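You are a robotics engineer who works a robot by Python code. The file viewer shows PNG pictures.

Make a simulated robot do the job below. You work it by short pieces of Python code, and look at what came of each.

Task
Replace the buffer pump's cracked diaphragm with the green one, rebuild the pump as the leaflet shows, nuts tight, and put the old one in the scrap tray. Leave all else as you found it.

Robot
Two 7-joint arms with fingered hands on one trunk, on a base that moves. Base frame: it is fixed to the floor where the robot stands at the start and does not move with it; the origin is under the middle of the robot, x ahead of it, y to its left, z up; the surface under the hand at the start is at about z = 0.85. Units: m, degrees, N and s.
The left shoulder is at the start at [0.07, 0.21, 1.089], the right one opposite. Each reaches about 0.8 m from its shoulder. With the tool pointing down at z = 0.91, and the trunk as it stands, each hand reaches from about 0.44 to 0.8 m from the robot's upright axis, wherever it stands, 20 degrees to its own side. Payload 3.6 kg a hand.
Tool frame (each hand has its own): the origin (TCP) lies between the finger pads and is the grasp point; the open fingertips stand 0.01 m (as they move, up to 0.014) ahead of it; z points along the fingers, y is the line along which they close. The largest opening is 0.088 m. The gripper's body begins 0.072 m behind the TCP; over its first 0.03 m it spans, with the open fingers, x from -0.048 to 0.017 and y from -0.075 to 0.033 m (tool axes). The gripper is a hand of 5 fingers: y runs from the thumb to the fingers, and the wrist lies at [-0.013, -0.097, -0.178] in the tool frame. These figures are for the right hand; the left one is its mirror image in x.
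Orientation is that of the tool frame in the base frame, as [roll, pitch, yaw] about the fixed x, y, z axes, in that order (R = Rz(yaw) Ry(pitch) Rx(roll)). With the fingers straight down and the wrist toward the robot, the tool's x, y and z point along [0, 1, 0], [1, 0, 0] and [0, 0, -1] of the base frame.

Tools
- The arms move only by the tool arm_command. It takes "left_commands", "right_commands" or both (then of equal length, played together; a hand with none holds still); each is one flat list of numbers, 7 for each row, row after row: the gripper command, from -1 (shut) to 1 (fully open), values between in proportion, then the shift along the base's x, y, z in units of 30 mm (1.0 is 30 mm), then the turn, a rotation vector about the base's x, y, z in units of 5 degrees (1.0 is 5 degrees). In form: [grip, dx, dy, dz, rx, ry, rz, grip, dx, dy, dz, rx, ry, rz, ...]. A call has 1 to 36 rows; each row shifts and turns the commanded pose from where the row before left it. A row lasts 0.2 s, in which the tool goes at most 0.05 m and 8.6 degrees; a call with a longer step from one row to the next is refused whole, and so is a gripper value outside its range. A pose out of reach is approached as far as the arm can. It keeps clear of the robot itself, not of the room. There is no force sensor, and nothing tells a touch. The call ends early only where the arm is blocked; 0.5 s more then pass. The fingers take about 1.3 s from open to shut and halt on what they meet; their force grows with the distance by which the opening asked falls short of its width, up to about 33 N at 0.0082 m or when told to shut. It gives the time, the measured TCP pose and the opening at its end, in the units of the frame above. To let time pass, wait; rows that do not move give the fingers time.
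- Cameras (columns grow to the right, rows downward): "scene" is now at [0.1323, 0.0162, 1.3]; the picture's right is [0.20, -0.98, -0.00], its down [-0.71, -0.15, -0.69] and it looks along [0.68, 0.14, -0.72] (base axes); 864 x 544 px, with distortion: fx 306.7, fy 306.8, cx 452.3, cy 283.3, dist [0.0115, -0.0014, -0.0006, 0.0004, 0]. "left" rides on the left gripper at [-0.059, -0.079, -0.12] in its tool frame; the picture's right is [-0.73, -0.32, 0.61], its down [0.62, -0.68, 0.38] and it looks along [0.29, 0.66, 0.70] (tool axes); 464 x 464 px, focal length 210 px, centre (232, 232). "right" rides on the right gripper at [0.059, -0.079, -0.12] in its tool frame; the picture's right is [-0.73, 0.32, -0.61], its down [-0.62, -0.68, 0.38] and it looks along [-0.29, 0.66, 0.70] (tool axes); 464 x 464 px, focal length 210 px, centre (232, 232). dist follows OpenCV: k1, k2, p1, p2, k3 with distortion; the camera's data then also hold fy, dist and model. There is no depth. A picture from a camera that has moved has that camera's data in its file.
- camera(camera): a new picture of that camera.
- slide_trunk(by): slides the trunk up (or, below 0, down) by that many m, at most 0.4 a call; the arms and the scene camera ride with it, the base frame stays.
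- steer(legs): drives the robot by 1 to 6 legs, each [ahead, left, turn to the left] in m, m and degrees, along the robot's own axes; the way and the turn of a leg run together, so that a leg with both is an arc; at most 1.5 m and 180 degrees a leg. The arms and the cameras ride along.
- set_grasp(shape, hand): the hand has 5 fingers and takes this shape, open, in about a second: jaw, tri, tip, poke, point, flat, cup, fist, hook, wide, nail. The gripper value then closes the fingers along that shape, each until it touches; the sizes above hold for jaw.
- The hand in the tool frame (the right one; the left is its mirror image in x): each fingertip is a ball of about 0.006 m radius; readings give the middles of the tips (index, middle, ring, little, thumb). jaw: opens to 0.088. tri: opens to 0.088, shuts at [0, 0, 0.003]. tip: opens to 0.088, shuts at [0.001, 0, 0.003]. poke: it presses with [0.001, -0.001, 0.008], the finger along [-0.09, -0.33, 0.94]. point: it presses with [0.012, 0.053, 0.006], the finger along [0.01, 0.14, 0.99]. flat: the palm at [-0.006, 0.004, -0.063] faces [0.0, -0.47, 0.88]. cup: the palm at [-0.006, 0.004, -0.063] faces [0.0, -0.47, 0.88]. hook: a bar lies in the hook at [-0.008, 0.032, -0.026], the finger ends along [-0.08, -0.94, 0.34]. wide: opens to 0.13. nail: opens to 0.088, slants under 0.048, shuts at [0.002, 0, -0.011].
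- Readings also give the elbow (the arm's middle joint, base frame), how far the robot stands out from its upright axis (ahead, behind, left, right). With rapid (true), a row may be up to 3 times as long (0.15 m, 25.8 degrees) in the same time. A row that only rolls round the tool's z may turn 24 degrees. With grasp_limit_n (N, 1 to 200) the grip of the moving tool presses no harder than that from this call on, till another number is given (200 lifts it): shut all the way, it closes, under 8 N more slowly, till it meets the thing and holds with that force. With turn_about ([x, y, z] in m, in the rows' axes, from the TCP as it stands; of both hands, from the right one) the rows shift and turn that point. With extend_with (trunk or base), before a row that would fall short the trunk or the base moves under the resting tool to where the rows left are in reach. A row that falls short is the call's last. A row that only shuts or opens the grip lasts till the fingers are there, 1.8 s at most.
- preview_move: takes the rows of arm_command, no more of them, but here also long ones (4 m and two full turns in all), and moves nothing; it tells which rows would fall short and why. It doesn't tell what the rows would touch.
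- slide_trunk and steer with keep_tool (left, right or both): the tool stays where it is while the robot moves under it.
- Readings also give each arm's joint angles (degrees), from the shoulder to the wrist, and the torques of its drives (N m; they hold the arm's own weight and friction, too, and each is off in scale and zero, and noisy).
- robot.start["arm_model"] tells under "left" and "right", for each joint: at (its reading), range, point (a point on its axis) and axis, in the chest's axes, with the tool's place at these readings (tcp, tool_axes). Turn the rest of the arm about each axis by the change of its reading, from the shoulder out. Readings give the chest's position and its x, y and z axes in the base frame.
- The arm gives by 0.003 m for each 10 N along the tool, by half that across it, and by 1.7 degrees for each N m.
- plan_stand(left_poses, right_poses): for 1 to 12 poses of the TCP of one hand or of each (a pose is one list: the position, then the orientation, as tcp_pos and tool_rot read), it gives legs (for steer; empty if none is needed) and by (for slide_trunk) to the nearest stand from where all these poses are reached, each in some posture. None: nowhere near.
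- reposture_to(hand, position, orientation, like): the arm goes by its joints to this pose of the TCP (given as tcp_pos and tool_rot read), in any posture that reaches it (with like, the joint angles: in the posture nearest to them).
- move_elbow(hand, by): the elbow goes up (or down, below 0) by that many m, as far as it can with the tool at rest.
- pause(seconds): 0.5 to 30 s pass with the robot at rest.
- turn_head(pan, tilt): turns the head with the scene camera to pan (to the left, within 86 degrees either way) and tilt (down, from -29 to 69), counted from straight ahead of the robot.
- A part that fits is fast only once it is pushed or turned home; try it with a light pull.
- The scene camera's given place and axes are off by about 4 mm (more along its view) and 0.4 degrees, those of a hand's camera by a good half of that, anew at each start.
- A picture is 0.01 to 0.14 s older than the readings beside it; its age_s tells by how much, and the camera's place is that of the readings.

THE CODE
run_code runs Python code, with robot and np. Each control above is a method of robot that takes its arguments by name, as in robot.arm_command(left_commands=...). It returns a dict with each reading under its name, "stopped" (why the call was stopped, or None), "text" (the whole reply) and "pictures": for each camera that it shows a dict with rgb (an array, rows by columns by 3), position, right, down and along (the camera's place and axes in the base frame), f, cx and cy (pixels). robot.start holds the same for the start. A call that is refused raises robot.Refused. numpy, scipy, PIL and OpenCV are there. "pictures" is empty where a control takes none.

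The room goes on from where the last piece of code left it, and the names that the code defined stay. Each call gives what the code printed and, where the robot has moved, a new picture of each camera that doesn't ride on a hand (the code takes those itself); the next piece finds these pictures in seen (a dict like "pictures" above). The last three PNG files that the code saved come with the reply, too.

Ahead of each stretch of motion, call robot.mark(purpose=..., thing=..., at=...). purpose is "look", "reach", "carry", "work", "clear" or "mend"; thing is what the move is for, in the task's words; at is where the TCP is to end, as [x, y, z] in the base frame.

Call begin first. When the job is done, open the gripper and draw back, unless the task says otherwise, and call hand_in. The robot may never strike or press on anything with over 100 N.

Request:
begin()

```text
The code runs in /workdir/runs/start0.
time: 0.0
left_tcp_pos: [0.4779, 0.2246, 1.1245]
left_tool_rot: [-179.9, 0.0, 90.0]
left_grip_width: 0.0877
left_shape: jaw
left_fingertips: [[-0.0055, 0.0491, 0.002], [0.0092, 0.0495, 0.0032], [0.0232, 0.05, -0.0002], [0.0359, 0.0484, -0.0159], [-0.0007, -0.0505, 0.0003]]
left_joint angles: [-14.1, 134.6, 36.3, 113.6, 107.5, -59.4, 50.7]
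left_joint torques: [10.34, 4.93, 6.51, -4.74, -0.29, 0.26, 0.04]
left_elbow: [0.1505, 0.4178, 1.3036]
right_tcp_pos: [0.5093, -0.2539, 1.091]
right_tool_rot: [-179.9, 0.0, 89.9]
right_grip_width: 0.0878
right_shape: jaw
right_fingertips: [[0.0048, 0.0494, 0.0024], [-0.0087, 0.0502, 0.0022], [-0.0227, 0.0511, 0.0001], [-0.0359, 0.0485, -0.0164], [-0.0003, -0.0505, 0.0008]]
right_joint angles: [124.6, 61.3, -98.0, 110.5, -94.7, 80.9, -130.3]
right_joint torques: [7.04, -3.65, 4.7, -0.94, -0.44, -0.26, 0.02]
right_elbow: [0.2137, -0.4655, 1.1863]
trunk travel left (down, up): [-0.625, 0.315]
robot x, y, heading: [-0.0, -0.0022, -0.1]
stands out: [0.573, 0.267, 0.495, 0.534]
chest position: [0.003, 0.0009, 1.0884]
chest axes: [[1.0, 0.0, -0.0022], [0.0, 1.0, 0.0002], [0.0022, -0.0002, 1.0]]
head pan, tilt: [11.6, 46.2]
at 0 s; pictures: scene
```

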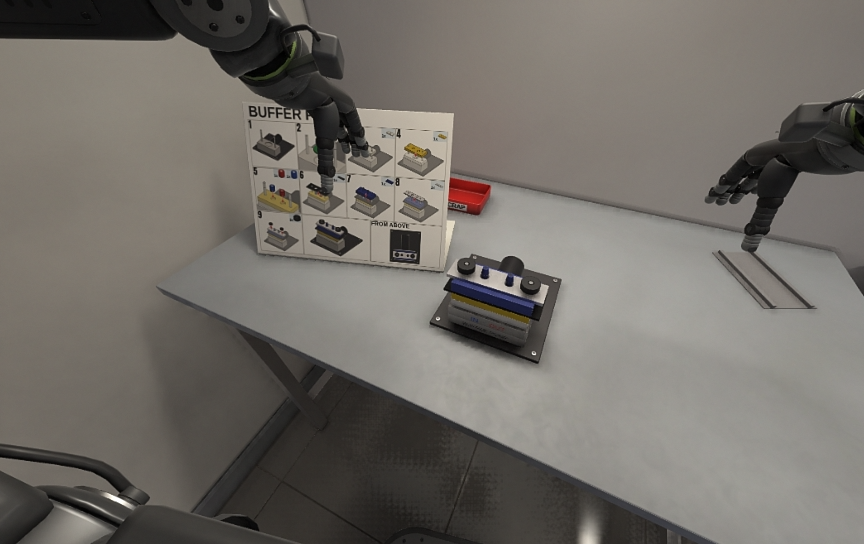

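```python
import numpy as np, cv2, json
from PIL import Image
print(robot.start.keys())
print(robot.start['text'])
print({k:(v if k!='rgb' else v.shape) for k,v in robot.start['pictures']['scene'].items()})
print(robot.start['arm_model'])
def save(rgb,name,crop=None,scale=1):
    im=Image.fromarray(rgb)
    if crop: im=im.crop(crop)
    if scale!=1: im=im.resize((int(im.width*scale),int(im.height*scale)),Image.LANCZOS)
    im.save(name)
P={}
for c in ['scene','left','right']:
    r=robot.camera(camera=c); P[c]=r['pictures'][c]
save(P['scene']['rgb'],'a.png',(235,90,475,280),5)
save(P['left']['rgb'],'b.png',None,2)
save(P['right']['rgb'],'c.png',None,2)
```

```text
dict_keys(['stopped', 'text', 'time', 'left_tcp_pos', 'left_tool_rot', 'left_grip_width', 'left_shape', 'left_fingertips', 'left_joint angles', 'left_joint torques', 'left_elbow', 'right_tcp_pos', 'right_tool_rot', 'right_grip_width', 'right_shape', 'right_fingertips', 'right_joint angles', 'right_joint torques', 'right_elbow', 'trunk travel left (down, up)', 'robot x, y, heading', 'stands out', 'chest position', 'chest axes', 'head pan, tilt', 'pictures', 'arm_model'])
time: 0.0
left_tcp_pos: [0.4779, 0.2246, 1.1245]
left_tool_rot: [-179.9, 0.0, 90.0]
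left_grip_width: 0.0877
left_shape: jaw
left_fingertips: [[-0.0055, 0.0491, 0.002], [0.0092, 0.0495, 0.0032], [0.0232, 0.05, -0.0002], [0.0359, 0.0484, -0.0159], [-0.0007, -0.0505, 0.0003]]
left_joint angles: [-14.1, 134.6, 36.3, 113.6, 107.5, -59.4, 50.7]
left_joint torques: [10.34, 4.93, 6.51, -4.74, -0.29, 0.26, 0.04]
left_elbow: [0.1505, 0.4178, 1.3036]
right_tcp_pos: [0.5093, -0.2539, 1.091]
right_tool_rot: [-179.9, 0.0, 89.9]
right_grip_width: 0.0878
right_shape: jaw
right_fingertips: [[0.0048, 0.0494, 0.0024], [-0.0087, 0.0502, 0.0022], [-0.0227, 0.0511, 0.0001], [-0.0359, 0.0485, -0.0164], [-0.0003, -0.0505, 0.0008]]
right_joint angles: [124.6, 61.3, -98.0, 110.5, -94.7, 80.9, -130.3]
right_joint torques: [7.04, -3.65, 4.7, -0.94, -0.44, -0.26, 0.02]
right_elbow: [0.2137, -0.4655, 1.1863]
trunk travel left (down, up): [-0.625, 0.315]
robot x, y, heading: [-0.0, -0.0022, -0.1]
stands out: [0.573, 0.267, 0.495, 0.534]
chest position: [0.003, 0.0009, 1.0884]
chest axes: [[1.0, 0.0, -0.0022], [0.0, 1.0, 0.0002], [0.0022, -0.0002, 1.0]]
head pan, tilt: [11.6, 46.2]
{'position': array([0.1323, 0.0162, 1.3   ]), 'right': array([ 2.016e-01, -9.795e-01, -6.000e-04]), 'down': array([-0.7089, -0.1455, -0.6901]), 'along': array([ 0.6758,  0.1396, -0.7237]), 'f': 306.7, 'cx': 452.3, 'cy': 283.3, 'fy': 306.8, 'dist': array([ 0.0115, -0.0014, -0.0006,  0.0004,  0.    ]), 'model': 'radial', 'age_s': 0.029, 'rgb': (544, 864, 3)}
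{'left': {'at': [-14.09, 134.63, 36.29, 113.56, 107.45, -59.39, 50.71], 'range': [[-66.0, 170.0], [-23.0, 147.0], [-147.0, 147.0], [2.0, 144.0], [-164.0, 164.0], [-81.0, 81.0], [-172.0, 172.0]], 'point': [[0.0676, 0.1426, 0.0003], [0.0676, 0.2105, 0.0003], [0.0832, 0.276, 0.063], [0.1453, 0.4168, 0.2156], [0.2293, 0.3689, 0.2292], [0.3763, 0.2371, 0.2141], [0.4096, 0.2371, 0.1703]], 'axis': [[0.0, -1.0, 0.0002], [0.9705, 0.0, -0.2413], [-0.1695, -0.7118, -0.6816], [0.4359, 0.5661, -0.6996], [-0.7424, 0.6656, 0.076], [-0.616, -0.6337, -0.4679], [-0.6046, -0.0004, 0.7965]], 'slides': [False, False, False, False, False, False, False], 'tcp': [0.4738, 0.2245, 0.0367], 'tool_axes': [[-0.0007, 1.0, -0.0001], [1.0, 0.0007, 0.0035], [0.0035, -0.0001, -1.0]]}, 'right': {'at': [124.61, 61.25, -98.02, 110.51, -94.7, 80.9, -130.31], 'range': [[-66.0, 170.0], [-23.0, 147.0], [-147.0, 147.0], [2.0, 144.0], [-164.0, 164.0], [-81.0, 81.0], [-172.0, 172.0]], 'point': [[0.0676, -0.1422, 0.0003], [0.0676, -0.2101, 0.0003], [0.1039, -0.2908, 0.0256], [0.2119, -0.4652, 0.0955], [0.2871, -0.414, 0.1311], [0.4067, -0.2649, 0.1826], [0.44, -0.2649, 0.1388]], 'axis': [[0.0, -1.0, 0.0002], [0.5699, -0.0001, -0.8217], [0.3952, -0.8767, 0.2742], [-0.4638, 0.0672, 0.8834], [0.6042, 0.7532, 0.2599], [-0.6077, 0.6466, -0.4611], [0.6045, 0.0, -0.7966]], 'slides': [False, False, False, False, False, False, False], 'tcp': [0.5042, -0.2523, 0.0051], 'tool_axes': [[-0.0003, 1.0, -0.0002], [1.0, 0.0003, 0.0033], [0.0033, -0.0002, -1.0]]}}
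at 0 s; pictures: a.png, b.png, c.png
```

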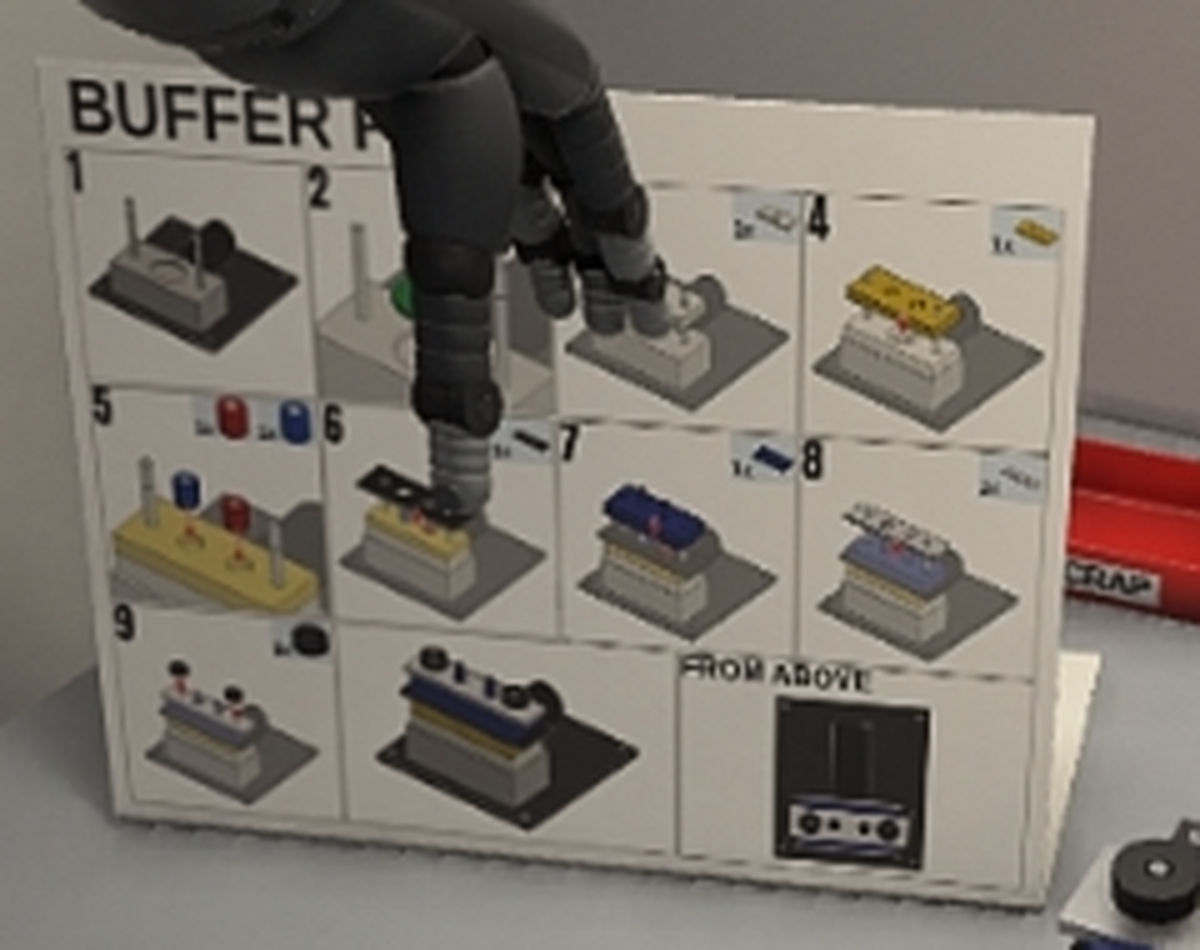

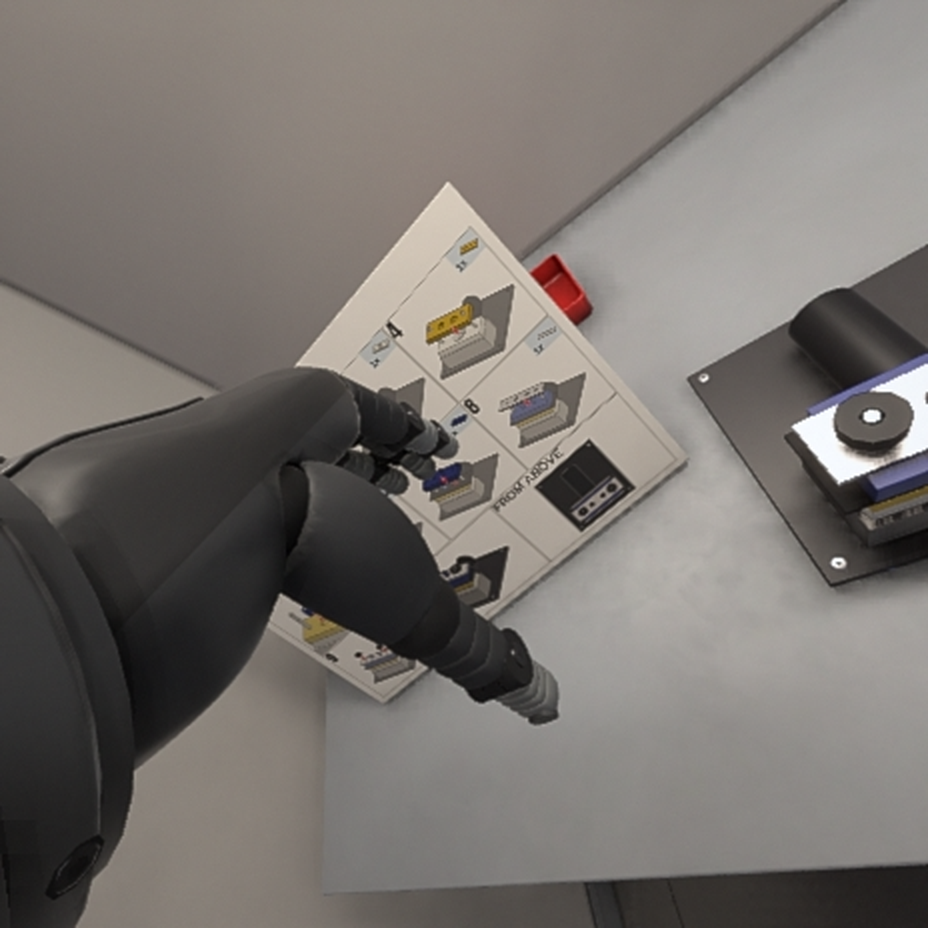

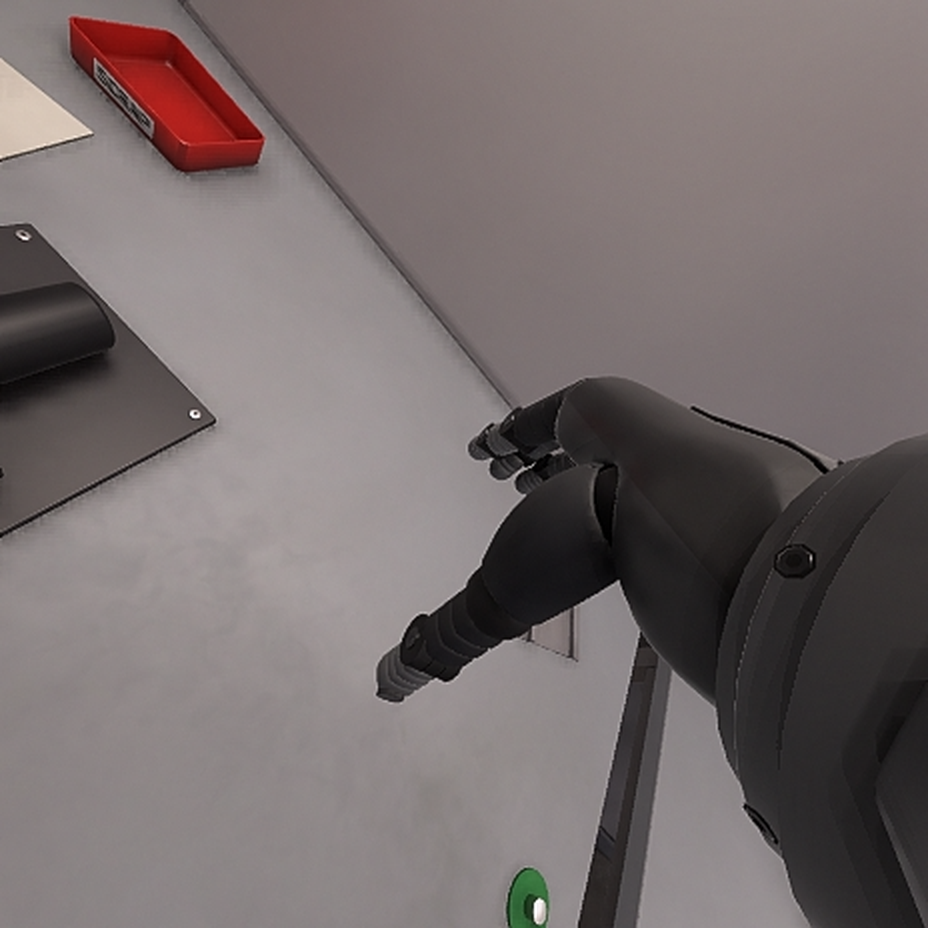

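```python
save(P['scene']['rgb'],'a.png',(420,240,580,370),7)
save(P['scene']['rgb'],'b.png',(690,200,864,340),6)
save(P['left']['rgb'],'c.png',(130,80,360,360),4)
for c in P: print({k:(v if k!='rgb' else v.shape) for k,v in P[c].items()})
```

```text
{'position': array([0.1323, 0.0162, 1.3   ]), 'right': array([ 2.016e-01, -9.795e-01, -6.000e-04]), 'down': array([-0.7089, -0.1455, -0.6901]), 'along': array([ 0.6758,  0.1396, -0.7237]), 'f': 306.7, 'cx': 452.3, 'cy': 283.3, 'fy': 306.8, 'dist': array([ 0.0115, -0.0014, -0.0006,  0.0004,  0.    ]), 'model': 'radial', 'age_s': 0.029, 'rgb': (544, 864, 3)}
{'position': array([0.4   , 0.1629, 1.2465]), 'right': array([-0.3245, -0.7269, -0.6053]), 'down': array([-0.6824,  0.623 , -0.3824]), 'along': array([ 0.6551,  0.289 , -0.6981]), 'f': 210.3, 'cx': 232.0, 'cy': 232.0, 'age_s': 0.04, 'rgb': (464, 464, 3)}
{'position': array([ 0.4296, -0.1937,  1.2122]), 'right': array([ 0.3233, -0.7263,  0.6066]), 'down': array([-0.6819, -0.6233, -0.3828]), 'along': array([ 0.6561, -0.2899, -0.6967]), 'f': 210.3, 'cx': 232.0, 'cy': 232.0, 'age_s': 0.03, 'rgb': (464, 464, 3)}
at 0 s; pictures: a.png, b.png, c.png
```

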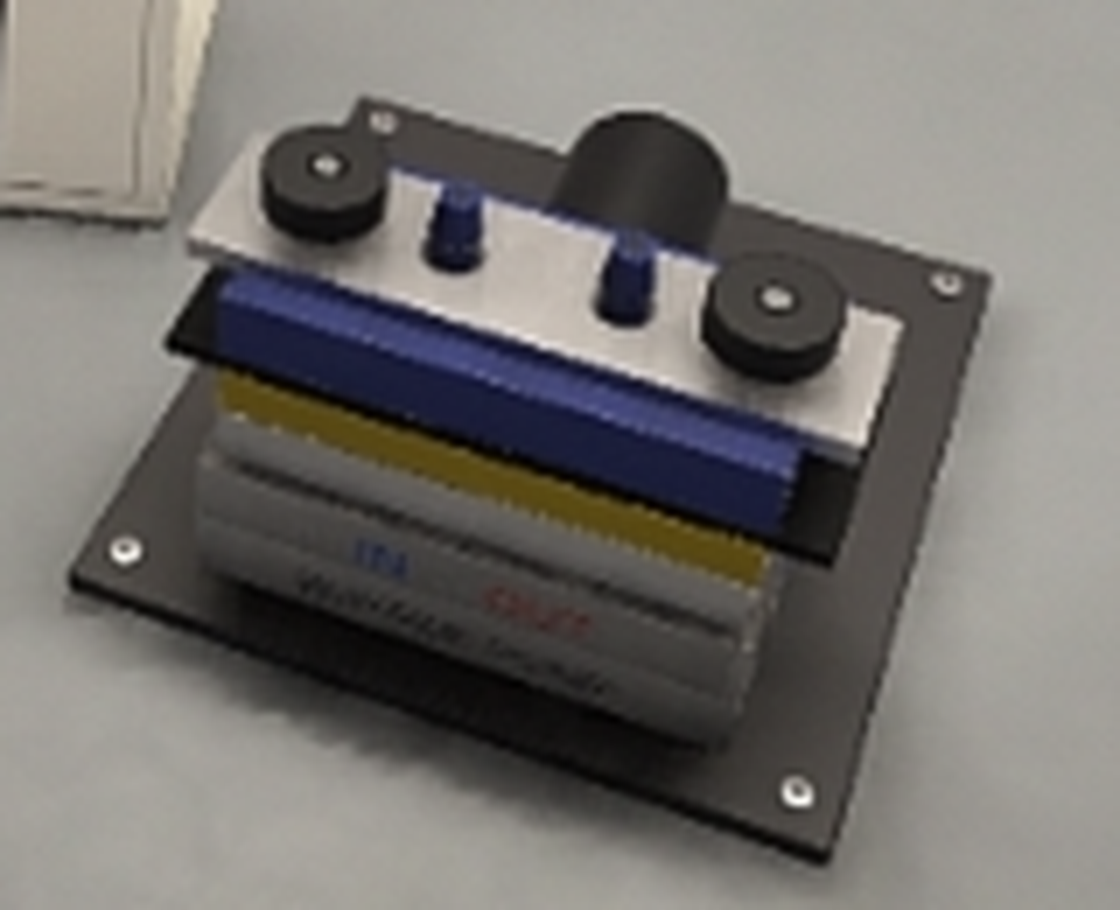

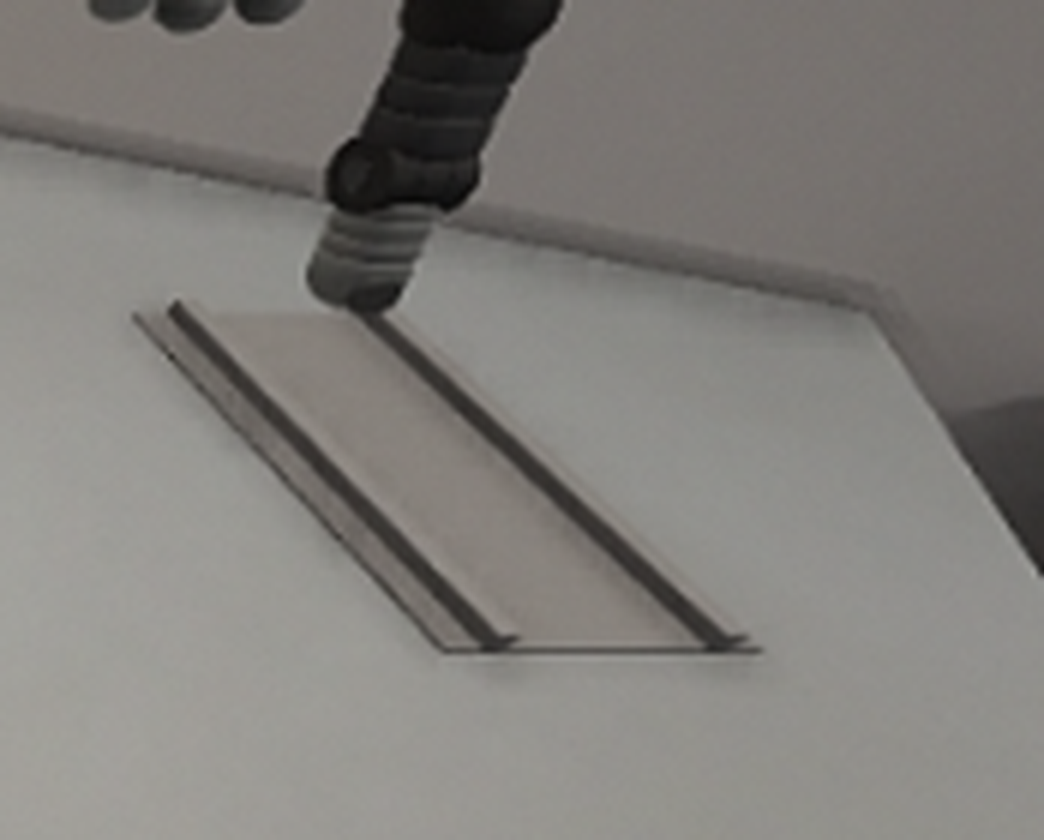

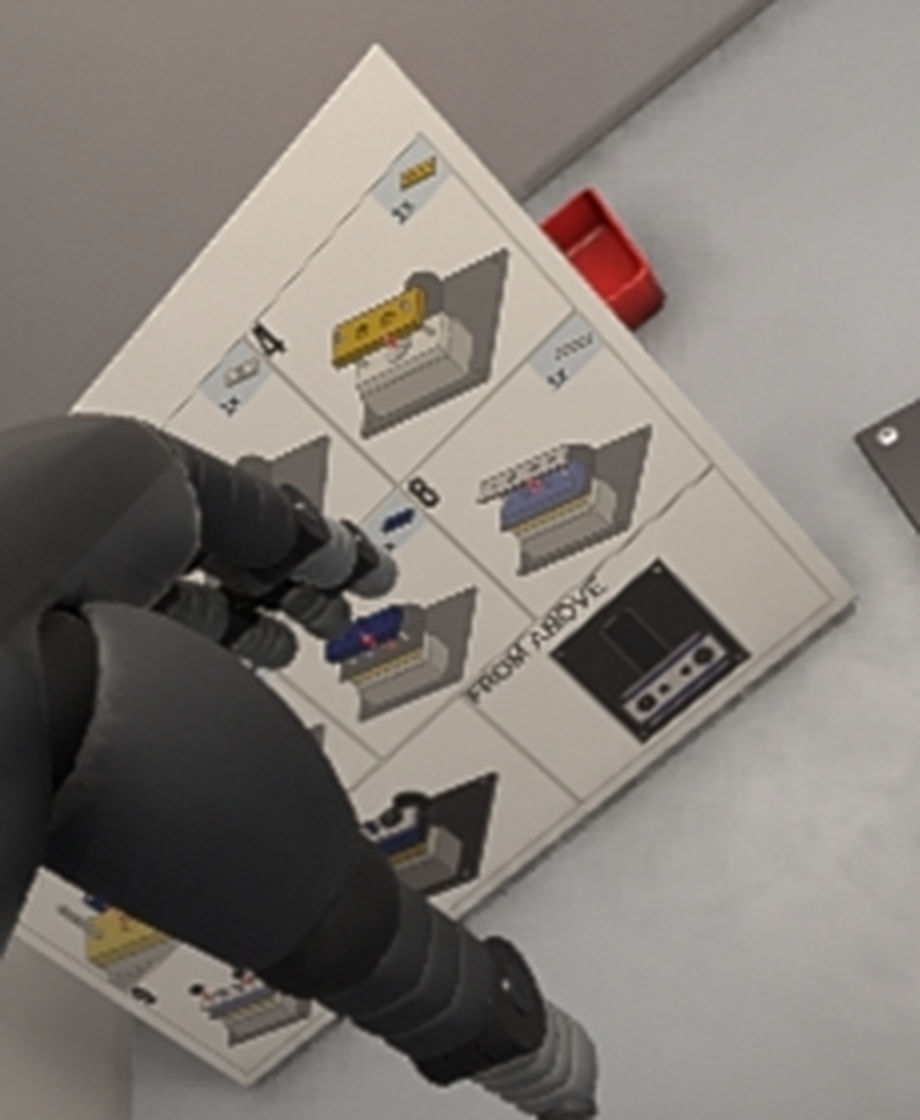

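```python
from scipy.spatial.transform import Rotation as Rot
def ray(p,u,v):
    f=p['f']; fy=p.get('fy',f)
    if 'dist' in p and p['dist'] is not None:
        K=np.array([[f,0,p['cx']],[0,fy,p['cy']],[0,0,1.]])
        x,y=cv2.undistortPoints(np.array([[[u,v]]],float),K,np.array(p['dist'],float))[0,0]
    else: x=(u-p['cx'])/f; y=(v-p['cy'])/fy
    d=x*np.array(p['right'])+y*np.array(p['down'])+np.array(p['along'])
    return np.array(p['position']),d/np.linalg.norm(d)
def onz(p,u,v,z):
    o,d=ray(p,u,v); return o+d*(z-o[2])/d[2]
def proj(p,X):
    X=np.atleast_2d(X)-np.array(p['position'])
    x=X@np.array(p['right']);y=X@np.array(p['down']);z=X@np.array(p['along'])
    x=x/z;y=y/z
    if 'dist' in p and p['dist'] is not None:
        k1,k2,p1,p2,k3=p['dist']; r2=x*x+y*y; s=1+k1*r2+k2*r2*r2+k3*r2**3
        x,y=x*s+2*p1*x*y+p2*(r2+2*x*x), y*s+p1*(r2+2*y*y)+2*p2*x*y
    return np.stack([p['f']*x+p['cx'],p.get('fy',p['f'])*y+p['cy']],1)
def tri(obs):
    A=np.zeros((3,3));b=np.zeros(3)
    for p,u,v in obs:
        o,d=ray(p,u,v);M=np.eye(3)-np.outer(d,d);A+=M;b+=M@o
    X=np.linalg.solve(A,b)
    return X,[np.round(proj(p,X)[0]-[u,v],2) for p,u,v in obs]
np.set_printoptions(precision=4,suppress=True,linewidth=150)
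S0=P['scene'];L0=P['left'];R0=P['right']
# base plate screws
print('BL',tri([(S0,420+383/7,240+122/7),(L0,703/2,378/2),(R0,23/2,235/2)]))
print('FL',tri([(S0,420+124/7,240+549/7),(L0,839/2,563/2)]))
print('BR',tri([(S0,420+947/7,240+282/7),(R0,195/2,414/2)]))
print('studL',tri([(S0,420+327/7,240+164/7),(L0,872/2,415/2)]))
robot.mark(purpose='look',thing='green diaphragm and rack',at=[0.509,-0.254,1.091])
r=robot.turn_head(pan=-35,tilt=50)
print(r['text'])
```

```text
BL (array([0.6473, 0.0657, 0.8509]), [array([ 2.7 , -2.27]), array([-1.61,  2.97]), array([-1.5 ,  1.38])])
FL (array([0.4569, 0.1053, 0.8594]), [array([ 2.57, -1.16]), array([-1.2 ,  3.49])])
BR (array([ 0.621 , -0.1045,  0.8345]), [array([-0.44, -0.63]), array([0.05, 0.93])])
studL (array([0.4876, 0.0616, 0.9757]), [array([ 3.05, -2.23]), array([-1.41,  5.77])])
time: 1.5
left_tcp_pos: [0.4781, 0.2249, 1.1243]
left_tool_rot: [-179.9, 0.0, 90.0]
left_grip_width: 0.0877
left_shape: jaw
left_fingertips: [[-0.0055, 0.0491, 0.002], [0.0092, 0.0495, 0.0032], [0.0232, 0.05, -0.0002], [0.0359, 0.0484, -0.0159], [-0.0007, -0.0505, 0.0003]]
left_joint angles: [-14.1, 134.6, 36.3, 113.5, 107.5, -59.4, 50.6]
left_joint torques: [10.13, 5.28, 6.48, -4.85, -0.31, 0.22, 0.0]
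left_elbow: [0.1505, 0.4178, 1.3036]
right_tcp_pos: [0.5095, -0.2543, 1.0913]
right_tool_rot: [-179.9, 0.0, 89.9]
right_grip_width: 0.0878
right_shape: jaw
right_fingertips: [[0.0048, 0.0494, 0.0024], [-0.0087, 0.0502, 0.0022], [-0.0227, 0.0511, 0.0001], [-0.0359, 0.0485, -0.0164], [-0.0003, -0.0505, 0.0008]]
right_joint angles: [124.6, 61.2, -98.0, 110.4, -94.6, 80.9, -130.4]
right_joint torques: [6.54, -3.52, 4.63, -0.81, -0.42, -0.24, 0.02]
right_elbow: [0.2137, -0.4655, 1.1863]
trunk travel left (down, up): [-0.625, 0.315]
robot x, y, heading: [-0.0, -0.0022, -0.1]
stands out: [0.573, 0.267, 0.495, 0.534]
chest position: [0.003, 0.0009, 1.0884]
chest axes: [[1.0, 0.0, -0.0022], [0.0, 1.0, 0.0002], [0.0022, -0.0002, 1.0]]
head pan, tilt: [-34.9, 50.0]
at 2 s; pictures: scene
```

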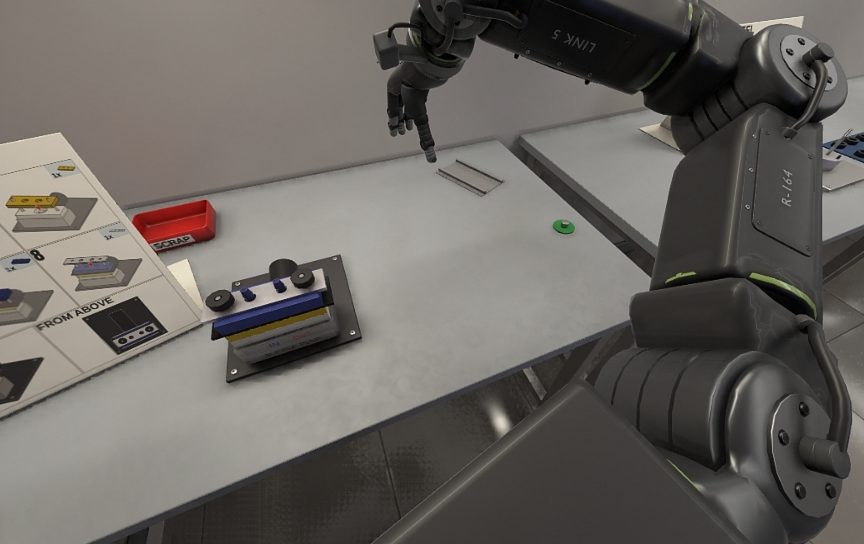

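```python
S1=seen['scene']
print({k:(v if k!='rgb' else v.shape) for k,v in S1.items()})
save(S1['rgb'],'a.png',(190,240,380,395),6)
save(S1['rgb'],'b.png',(420,135,600,250),6)
save(S1['rgb'],'c.png',(0,125,240,420),4)
for n,(u,v) in dict(green=(564,227),rackA=(437,172),rackB=(457,160),rackC=(504,182),rackD=(483,196),tray1=(140,215),tray2=(207,201),tray3=(214,236),corner=(495,140),edge1=(92,543),edge2=(630,322),edge3=(650,275),back=(130,208),FL=(234,372),FR=(352,333),BR=(334,260)).items():
    print(n,onz(S1,u,v,0.85))
print()
for n,(u,v) in dict(FL=(420+124/7,240+549/7),FR=(420+797/7,240+792/7),BR=(420+947/7,240+282/7),BL=(420+383/7,240+122/7),corner=(157,288),e=(740,543),leafL=(258,253),leafR=(444,271),leafB=(456,221),rackA=(712.5,252.7),rackD=(764,308.5),rackC=(817,308.5),back=(835,251)).items():
    print(n,onz(S0,u,v,0.855 if n in('FL','FR','BR','BL') else 0.85))
```

```text
{'position': array([ 0.1166, -0.0448,  1.2948]), 'right': array([-0.5726, -0.8198,  0.0011]), 'down': array([-0.6298,  0.439 , -0.6408]), 'along': array([ 0.5249, -0.3676, -0.7677]), 'f': 306.7, 'cx': 452.3, 'cy': 283.3, 'fy': 306.8, 'dist': array([ 0.0115, -0.0014, -0.0006,  0.0004,  0.    ]), 'model': 'radial', 'age_s': 0.031, 'rgb': (544, 864, 3)}
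green [ 0.4123 -0.5551  0.85  ]
rackA [ 0.7653 -0.448   0.85  ]
rackB [ 0.7859 -0.529   0.85  ]
rackC [ 0.6251 -0.5645  0.85  ]
rackD [ 0.6078 -0.481   0.85  ]
tray1 [0.9954 0.2121 0.85  ]
tray2 [0.9698 0.0794 0.85  ]
tray3 [0.822  0.0869 0.85  ]
corner [ 0.8166 -0.6946  0.85  ]
edge1 [0.3424 0.2785 0.85  ]
edge2 [ 0.1771 -0.4568  0.85  ]
edge3 [ 0.2201 -0.5816  0.85  ]
back [1.0393 0.2298 0.85  ]
FL [0.4662 0.1136 0.85  ]
FR [ 0.4278 -0.0594  0.85  ]
BR [ 0.6069 -0.0974  0.85  ]

FL [0.4566 0.1102 0.855 ]
FR [ 0.4193 -0.0614  0.855 ]
BR [ 0.5978 -0.1     0.855 ]
BL [0.6339 0.0699 0.855 ]
corner [0.4217 0.6739 0.85  ]
e [ 0.2256 -0.2907  0.85  ]
leafL [0.5566 0.5461 0.85  ]
leafR [0.5841 0.1274 0.85  ]
leafB [0.7661 0.1375 0.85  ]
rackA [ 0.7599 -0.4432  0.85  ]
rackD [ 0.6051 -0.4775  0.85  ]
rackC [ 0.6245 -0.5718  0.85  ]
back [ 0.8184 -0.7059  0.85  ]
at 2 s; pictures: a.png, b.png, c.png
```

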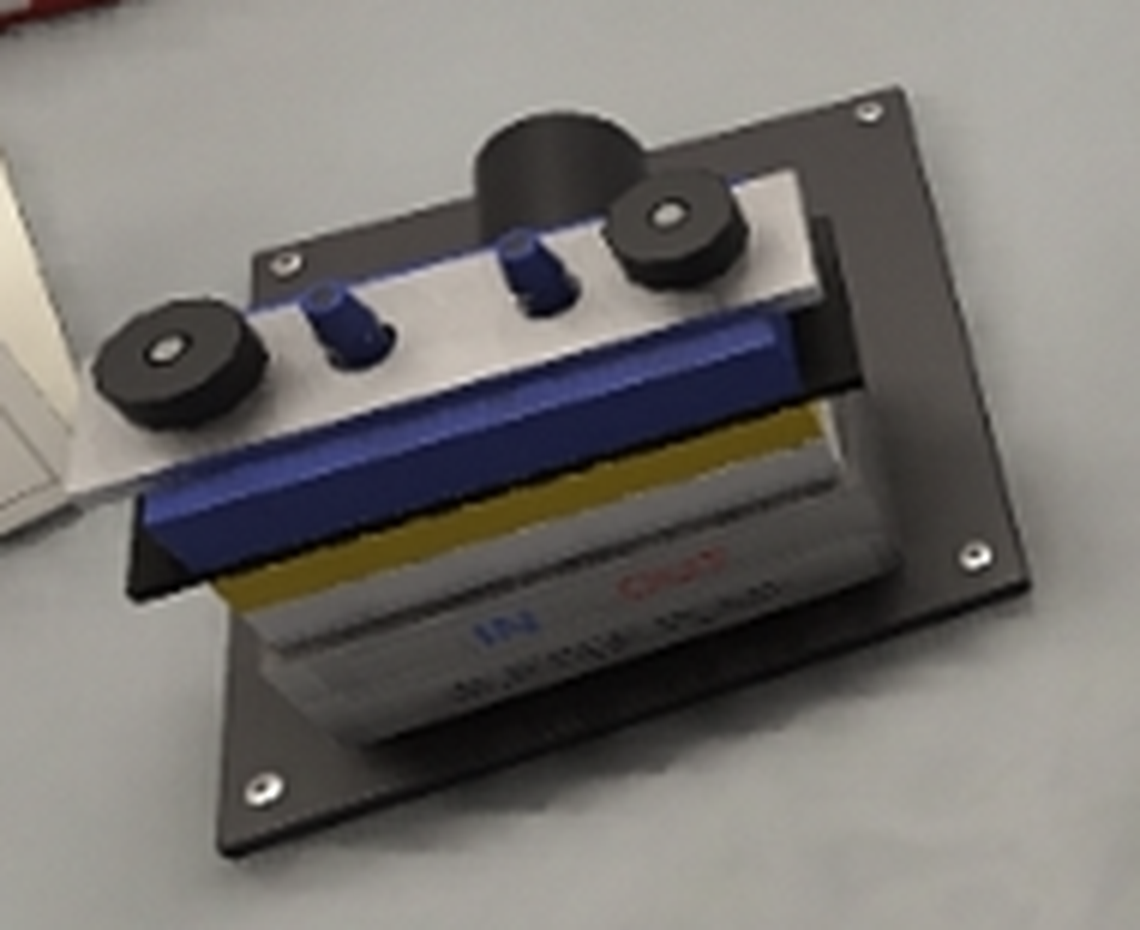

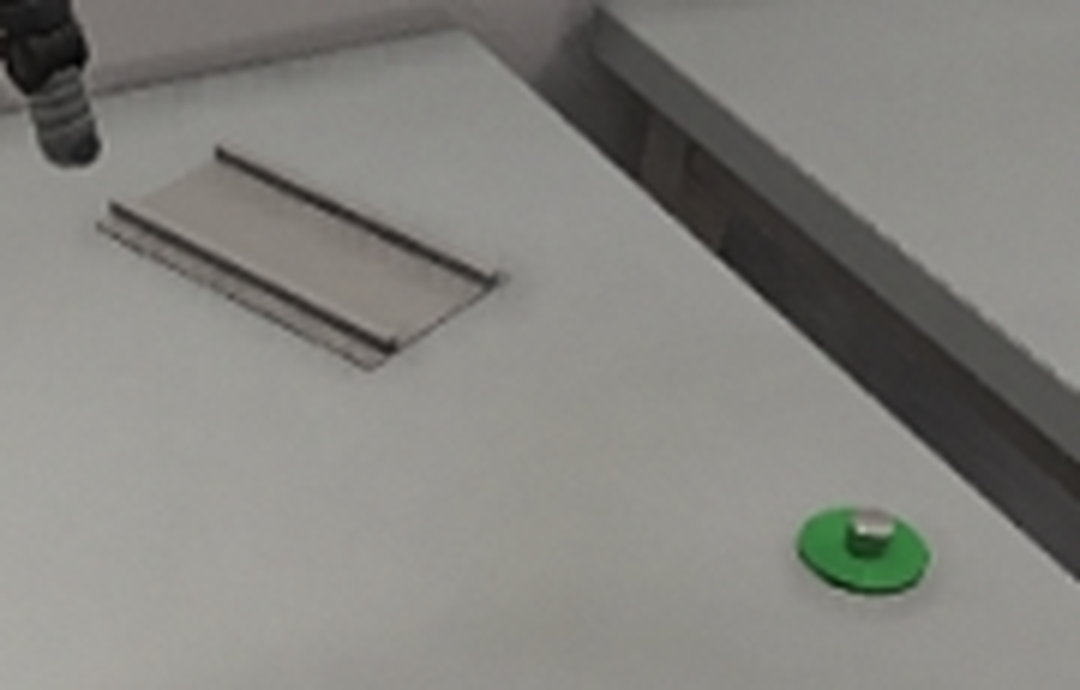

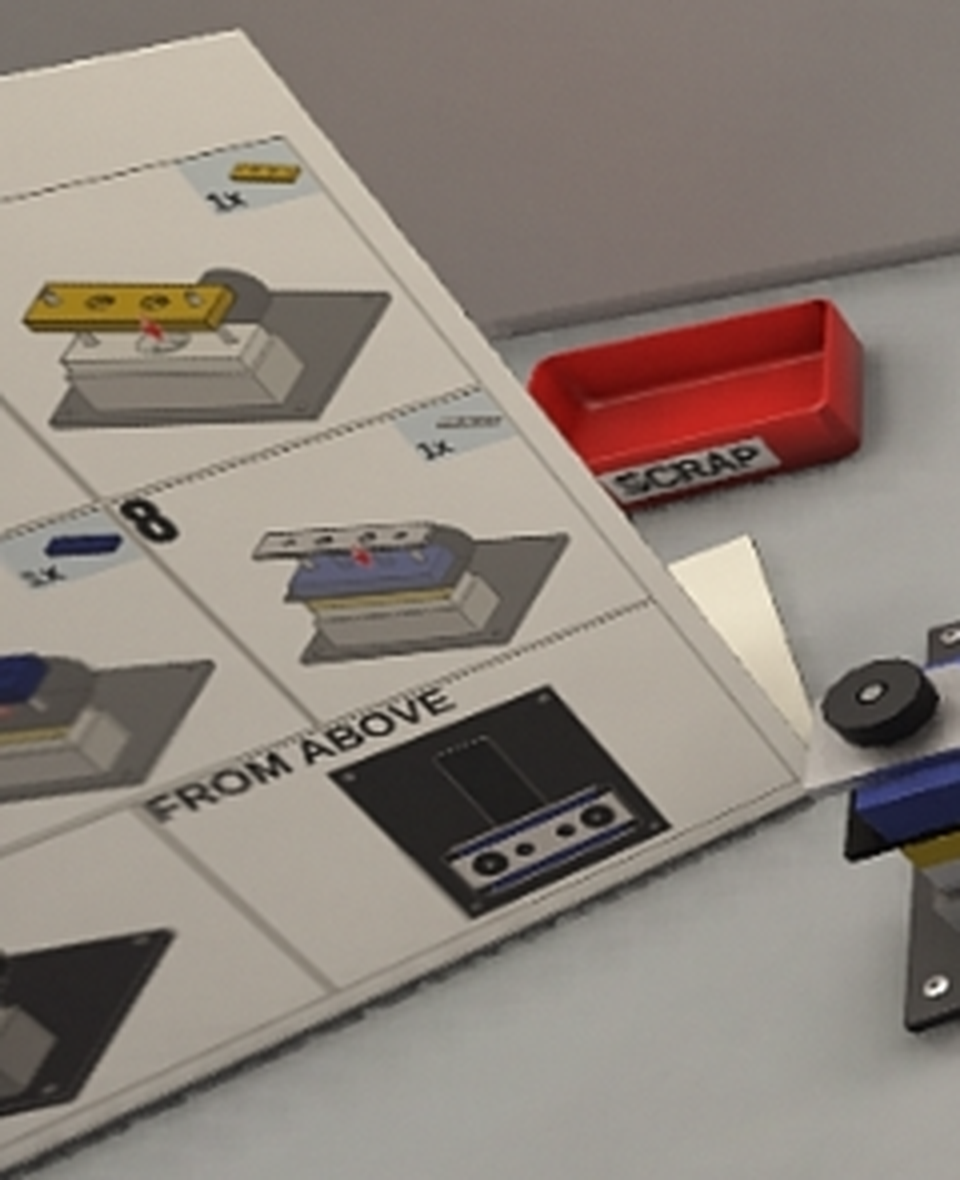

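```python
from scipy.optimize import least_squares
AM=robot.start['arm_model']
def fk(side,q,full=False):
    m=AM[side]; R=np.eye(3); t=np.zeros(3); pts=[];axs=[]
    for i in range(7):
        a=np.array(m['axis'][i]);a=a/np.linalg.norm(a);p=np.array(m['point'][i])
        pts.append(R@p+t);axs.append(R@a)
        th=np.radians(q[i]-m['at'][i]);K=np.array([[0,-a[2],a[1]],[a[2],0,-a[0]],[-a[1],a[0],0]])
        Ri=np.eye(3)+np.sin(th)*K+(1-np.cos(th))*K@K
        t=t+R@(p-Ri@p);R=R@Ri
    X=R@np.array(m['tcp'])+t;RT=R@np.array(m['tool_axes']).T
    if full: return X,RT,np.array(pts),np.array(axs)
    return X,RT
def Rz(a): return Rot.from_euler('z',a,degrees=True).as_matrix()
RD=np.array([[0,1,0],[1,0,0],[0,0,-1.]]).T
def Rdown(yaw): return Rz(yaw)@RD   # yaw 0: wrist toward robot
def ik(side,X,R,q0,margin=3,it=60):
    rg=np.array(AM[side]['range']);lo=rg[:,0]+margin;hi=rg[:,1]-margin
    q=np.clip(np.array(q0,float),lo,hi)
    for k in range(it):
        x,r,pts,axs=fk(side,q,True)
        e=np.r_[X-x,0.2*Rot.from_matrix(R@r.T).as_rotvec()]
        if np.linalg.norm(e)<2e-4: return q,True
        J=np.vstack([np.cross(axs,x-pts).T,0.2*axs.T])
        w=np.ones(7)
        for _ in range(3):
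            Jw=J*w
            dq=np.degrees(Jw.T@np.linalg.solve(Jw@Jw.T+1e-4*np.eye(6),e))
            bad=((q<=lo+1e-6)&(dq<0))|((q>=hi-1e-6)&(dq>0))
            if not bad.any():break
            w[bad]=0
        s=min(1,15/max(1e-9,abs(dq).max()))
        q=np.clip(q+s*dq,lo,hi)
    return q,False
def tochest(X,R,stand):
    bx,by,h,zt=stand
    Rb=Rz(h);c=np.array([bx,by,1.0884+zt])+Rb@np.array([0.003,0.003,0])
    return Rb.T@(np.array(X)-c),Rb.T@R
rng=np.random.default_rng(0)
def anyik(side,X,R,stand,n=12):
    x,r=tochest(X,R,stand);rg=np.array(AM[side]['range']);out=[]
    for i in range(n):
        q0=AM[side]['at'] if i==0 else rg[:,0]+rng.random(7)*(rg[:,1]-rg[:,0])
        q,ok=ik(side,x,r,q0)
        if ok: out.append(q)
    return out
def yawrange(side,X,stand,y0,q0):
    res=[]
    for sg in (-1,1):
        q=q0.copy();y=y0
        while abs(y-y0)<300:
            x,r=tochest(X,Rdown(y+sg*10),stand)
            q2,ok=ik(side,x,r,q,it=30)
            if not ok or abs(q2-q).max()>35:break
            q=q2;y+=sg*10
        res.append((y,q))
    return res
import time;t0=time.time()
for zt in (0,0.1,0.2,0.3):
  for bx in (0,0.08):
    st=(bx,0,0,zt)
    for X in ([0.465,-0.045,0.965],[0.487,0.058,0.965]):
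        x,r=tochest(X,Rdown(40),st)
        q,ok=ik('right',x,r,AM['right']['at'],it=150)
        if not ok: print(st,X,'no');continue
        rr=yawrange('right',X,st,40,q)
        print(st,X,np.round(q),rr[0][0],rr[1][0],np.round(rr[0][1]),np.round(rr[1][1]))
print(time.time()-t0)
```

```text
(0, 0, 0, 0) [0.465, -0.045, 0.965] [ 110.   42. -102.  121. -102.   56. -134.] -80 60 [ 141.  -11. -141.   95.  -49.   78.  -37.] [ 107.   44. -100.  116.  -86.   50. -167.]
(0, 0, 0, 0) [0.487, 0.058, 0.965] [ 108.   22. -101.  107. -104.   56. -127.] -50 60 [ 134.  -15. -129.   85.  -65.   78.  -51.] [ 105.   25.  -98.  102.  -90.   50. -159.]
(0.08, 0, 0, 0) [0.465, -0.045, 0.965] [ 113.   46. -101.  138. -107.   60. -120.] -100 70 [ 150.  -15. -141.  104.  -30.   78.  -22.] [ 109.   49. -100.  130.  -84.   49. -168.]
(0.08, 0, 0, 0) [0.487, 0.058, 0.965] [ 112.   23. -100.  123. -109.   61. -111.] -60 70 [ 144.  -19. -126.   96.  -53.   78.  -37.] [ 107.   28.  -98.  117.  -90.   48. -157.]
(0, 0, 0, 0.1) [0.465, -0.045, 0.965] [  99.   41. -109.  121. -121.   49. -126.] -90 60 [ 124.  -11. -142.   90.  -56.   78.  -20.] [ 102.   42. -113.  116. -101.   37. -161.]
(0, 0, 0, 0.1) [0.487, 0.058, 0.965] [  98.   21. -108.  107. -120.   50. -119.] -50 60 [ 117.  -15. -129.   85.  -80.   78.  -41.] [  99.   22. -110.  103. -102.   38. -152.]
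(0.08, 0, 0, 0.1) [0.465, -0.045, 0.965] [  99.   44. -110.  138. -131.   57. -111.] -260 70 [ 126.   27. -144.  119.  -18.   22.  103.] [ 107.   45. -118.  130. -105.   34. -159.]
(0.08, 0, 0, 0.1) [0.487, 0.058, 0.965] [ 100.   21. -108.  123. -128.   59. -103.] -60 80 [ 125.  -20. -127.   96.  -69.   78.  -24.] [ 106.   23. -116.  114.  -91.   30. -169.]
(0, 0, 0, 0.2) [0.465, -0.045, 0.965] [  86.   38. -114.  115. -139.   43. -119.] -100 60 [ 106.  -12. -144.   79.  -60.   78.  -10.] [  96.   35. -126.  110. -119.   24. -147.]
(0, 0, 0, 0.2) [0.487, 0.058, 0.965] [  87.   18. -113.  101. -135.   45. -113.] -50 70 [ 100.  -16. -132.   79.  -93.   78.  -35.] [  97.   14. -127.   93.  -92.   18. -168.]
(0.08, 0, 0, 0.2) [0.465, -0.045, 0.965] [  84.   41. -117.  131. -152.   54. -107.] -260 80 [ 109.   25. -144.  113.  -28.   14.  102.] [ 107.   30. -142.  120. -122.   10. -151.]
(0.08, 0, 0, 0.2) [0.487, 0.058, 0.965] [  86.   19. -115.  117. -146.   56.  -99.] -50 80 [ 106.  -19. -131.   95.  -91.   78.  -20.] [ 104.   12. -135.  108. -118.   11. -142.]
(0, 0, 0, 0.3) [0.465, -0.045, 0.965] [  74.   33. -117.  102. -154.   36. -113.] -90 70 [  87.  -10. -141.   70.  -81.   78.  -11.] [  91.   22. -142.   94. -135.    3. -136.]
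(0, 0, 0, 0.3) [0.487, 0.058, 0.965] [  75.   14. -117.   88. -147.   38. -110.] -50 70 [  81.  -17. -133.   64. -107.   78.  -36.] [  91.    2. -144.   80. -118.    1. -137.]
(0.08, 0, 0, 0.3) [0.465, -0.045, 0.965] [  31.   41.  -74.  117. -161.   57. -141.] 40 80 [  31.   41.  -74.  117. -161.   57. -141.] [  81.   35. -128.  107. -123.   16. -169.]
(0.08, 0, 0, 0.3) [0.487, 0.058, 0.965] [  72.   16. -119.  104. -159.   50.  -98.] -40 90 [  86.  -18. -136.   87. -112.   78.  -24.] [  92.    4. -144.   92. -158.   -3. -113.]
1.0076286792755127
at 2 s; pictures: none, as the robot has not moved
```

```python
def Rtilt(yaw,tilt): # fingers tilted forward by tilt
    return Rz(yaw)@Rot.from_euler('y',-tilt,degrees=True).as_matrix()@RD
print(tri([(S0,420+327/7,240+164/7),(S1,190+167/6,240+348/6),(L0,872/2,415/2)]))
print('base front',onz(S0,420,529,0.2),onz(S0,420,529,0.3))
# tray from R0 and S1
for n,a,b in [('rimFR',(825/4,125+403/4),(182/2,143/2)),('rimBR',(828/4,125+303/4),(262/2,140/2))]:
    print(n,tri([(S1,*a),(R0,*b)]))
print(onz(R0,72/2,17/2,0.885),onz(R0,175/2,32/2,0.885),onz(R0,182/2,143/2,0.885),onz(R0,262/2,140/2,0.885),onz(R0,185/2,168/2,0.85))
for st in [(0,0,0,0),(0.05,0.08,0,0),(0.05,0.08,10,0),(0.05,0.08,20,0),(0.07,0.05,15,0),(0.07,0.05,15,0.1),(0.07,0.1,10,0.1),(0.07,0.1,10,0.05),(0.07,0.0,20,0.05)]:
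    out=[]
    for X in ([0.465,-0.045,0.965],[0.487,0.058,0.965]):
        x,r=tochest(X,Rdown(20),st)
        q,ok=ik('right',x,r,AM['right']['at'],it=150)
        if not ok: out.append('no');continue
        rr=yawrange('right',X,st,20,q)
        out.append((rr[0][0],rr[1][0]))
    tr=None
    for tilt in (0,10,20,30,40,50):
        if anyik('right',[0.865,0.115,0.885],Rtilt(20,tilt),st,3): tr=tilt;break
    print(st,out,'tray tilt',tr,'green',len(anyik('right',[0.412,-0.555,0.862],Rdown(-40),st,3)))
```

```text
(array([0.4859, 0.063 , 0.9779]), [array([ 2.05, -2.69]), array([ 1.71, -1.  ]), array([-1.12,  6.71])])
base front [0.21   0.1255 0.2   ] [0.2029 0.1155 0.3   ]
rimFR (array([0.8319, 0.0883, 0.872 ]), [array([-0.04, -0.04]), array([-0.02,  0.03])])
rimBR (array([0.9413, 0.0751, 0.8659]), [array([-0.21, -0.19]), array([-0.05,  0.22])])
[0.8426 0.2078 0.885 ] [0.9449 0.1921 0.885 ] [0.8167 0.0776 0.885 ] [0.914  0.0608 0.885 ] [0.8319 0.0816 0.85  ]
(0, 0, 0, 0) [(-80, 60), (-50, 60)] tray tilt None green 2
(0.05, 0.08, 0, 0) [(-90, 50), (-80, 60)] tray tilt None green 1
(0.05, 0.08, 10, 0) ['no', (-80, 70)] tray tilt 20 green 3
(0.05, 0.08, 20, 0) ['no', 'no'] tray tilt 10 green 3
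(0.07, 0.05, 15, 0) ['no', (-80, 70)] tray tilt 10 green 2
(0.07, 0.05, 15, 0.1) ['no', (-110, 80)] tray tilt 20 green 3
(0.07, 0.1, 10, 0.1) ['no', 'no'] tray tilt 20 green 2
(0.07, 0.1, 10, 0.05) ['no', 'no'] tray tilt 20 green 2
(0.07, 0.0, 20, 0.05) ['no', (-80, 80)] tray tilt 10 green 2
at 2 s; pictures: none, as the robot has not moved
```

```python
def pose(r,side):
    return np.array(r[side+'_tcp_pos']),Rot.from_euler('xyz',r[side+'_tool_rot'],degrees=True).as_matrix()
def tips(r,side):
    X,R=pose(r,side);return X+np.array(r[side+'_fingertips'])@R.T
def over(p,crop,scale,pts=None,rad=None,lines=None,gamma=1.0):
    rgb=p['rgb']
    if gamma!=1: rgb=(255*(rgb/255.)**gamma).astype(np.uint8)
    im=Image.fromarray(rgb).crop(crop);im=np.array(im.resize((int(im.width*scale),int(im.height*scale)),Image.BICUBIC))
    def T(X): return (proj(p,X)+0.5-np.array(crop[:2]))*scale-0.5
    if pts is not None:
        for X in np.atleast_2d(pts):
            uv=T(X)[0];d=(X-p['position'])@p['along']
            rr=2 if rad is None else rad/d*p['f']*scale
            cv2.circle(im,(int(uv[0]*16),int(uv[1]*16)),int(rr*16),(0,255,0),1,cv2.LINE_AA,4)
    if lines is not None:
        for L in lines:
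            uv=T(np.array(L))
            cv2.polylines(im,[np.round(uv*16).astype(np.int32)],False,(255,0,255),1,cv2.LINE_AA,4)
    return im
def hcat(ims):
    h=max(i.shape[0] for i in ims)
    return np.hstack([np.pad(i,((0,h-i.shape[0]),(0,4),(0,0))) for i in ims])
s=robot.start
a=over(S0,(300,125,380,205),6,tips(s,'left'),0.006,gamma=.7)
b=over(S0,(695,180,775,260),6,tips(s,'right'),0.006,gamma=.7)
c=over(S1,(375,100,455,180),6,tips(s,'right'),0.006,gamma=.7)
save(hcat([a,b,c]),'a.png')
a=over(L0,(160,190,300,370),5,tips(s,'left'),0.006,gamma=.7)
b=over(R0,(165,190,305,370),5,tips(s,'right'),0.006,gamma=.7)
save(hcat([a,b]),'b.png')
for side,p in (('left',L0),('right',R0)):
    X,R=pose(s,side);print(R.T@(p['position']-X),R.T@p['right'],R.T@p['down'],R.T@p['along'])
```

```text
[-0.0617 -0.0781 -0.1219] [-0.7269 -0.3234  0.6059] [ 0.623  -0.6817  0.3836] [0.289  0.6563 0.697 ]
[ 0.0601 -0.08   -0.1211] [-0.7257  0.3235 -0.6072] [-0.6245 -0.6801  0.384 ] [-0.2888  0.6578  0.6956]
at 2 s; pictures: a.png, b.png
```

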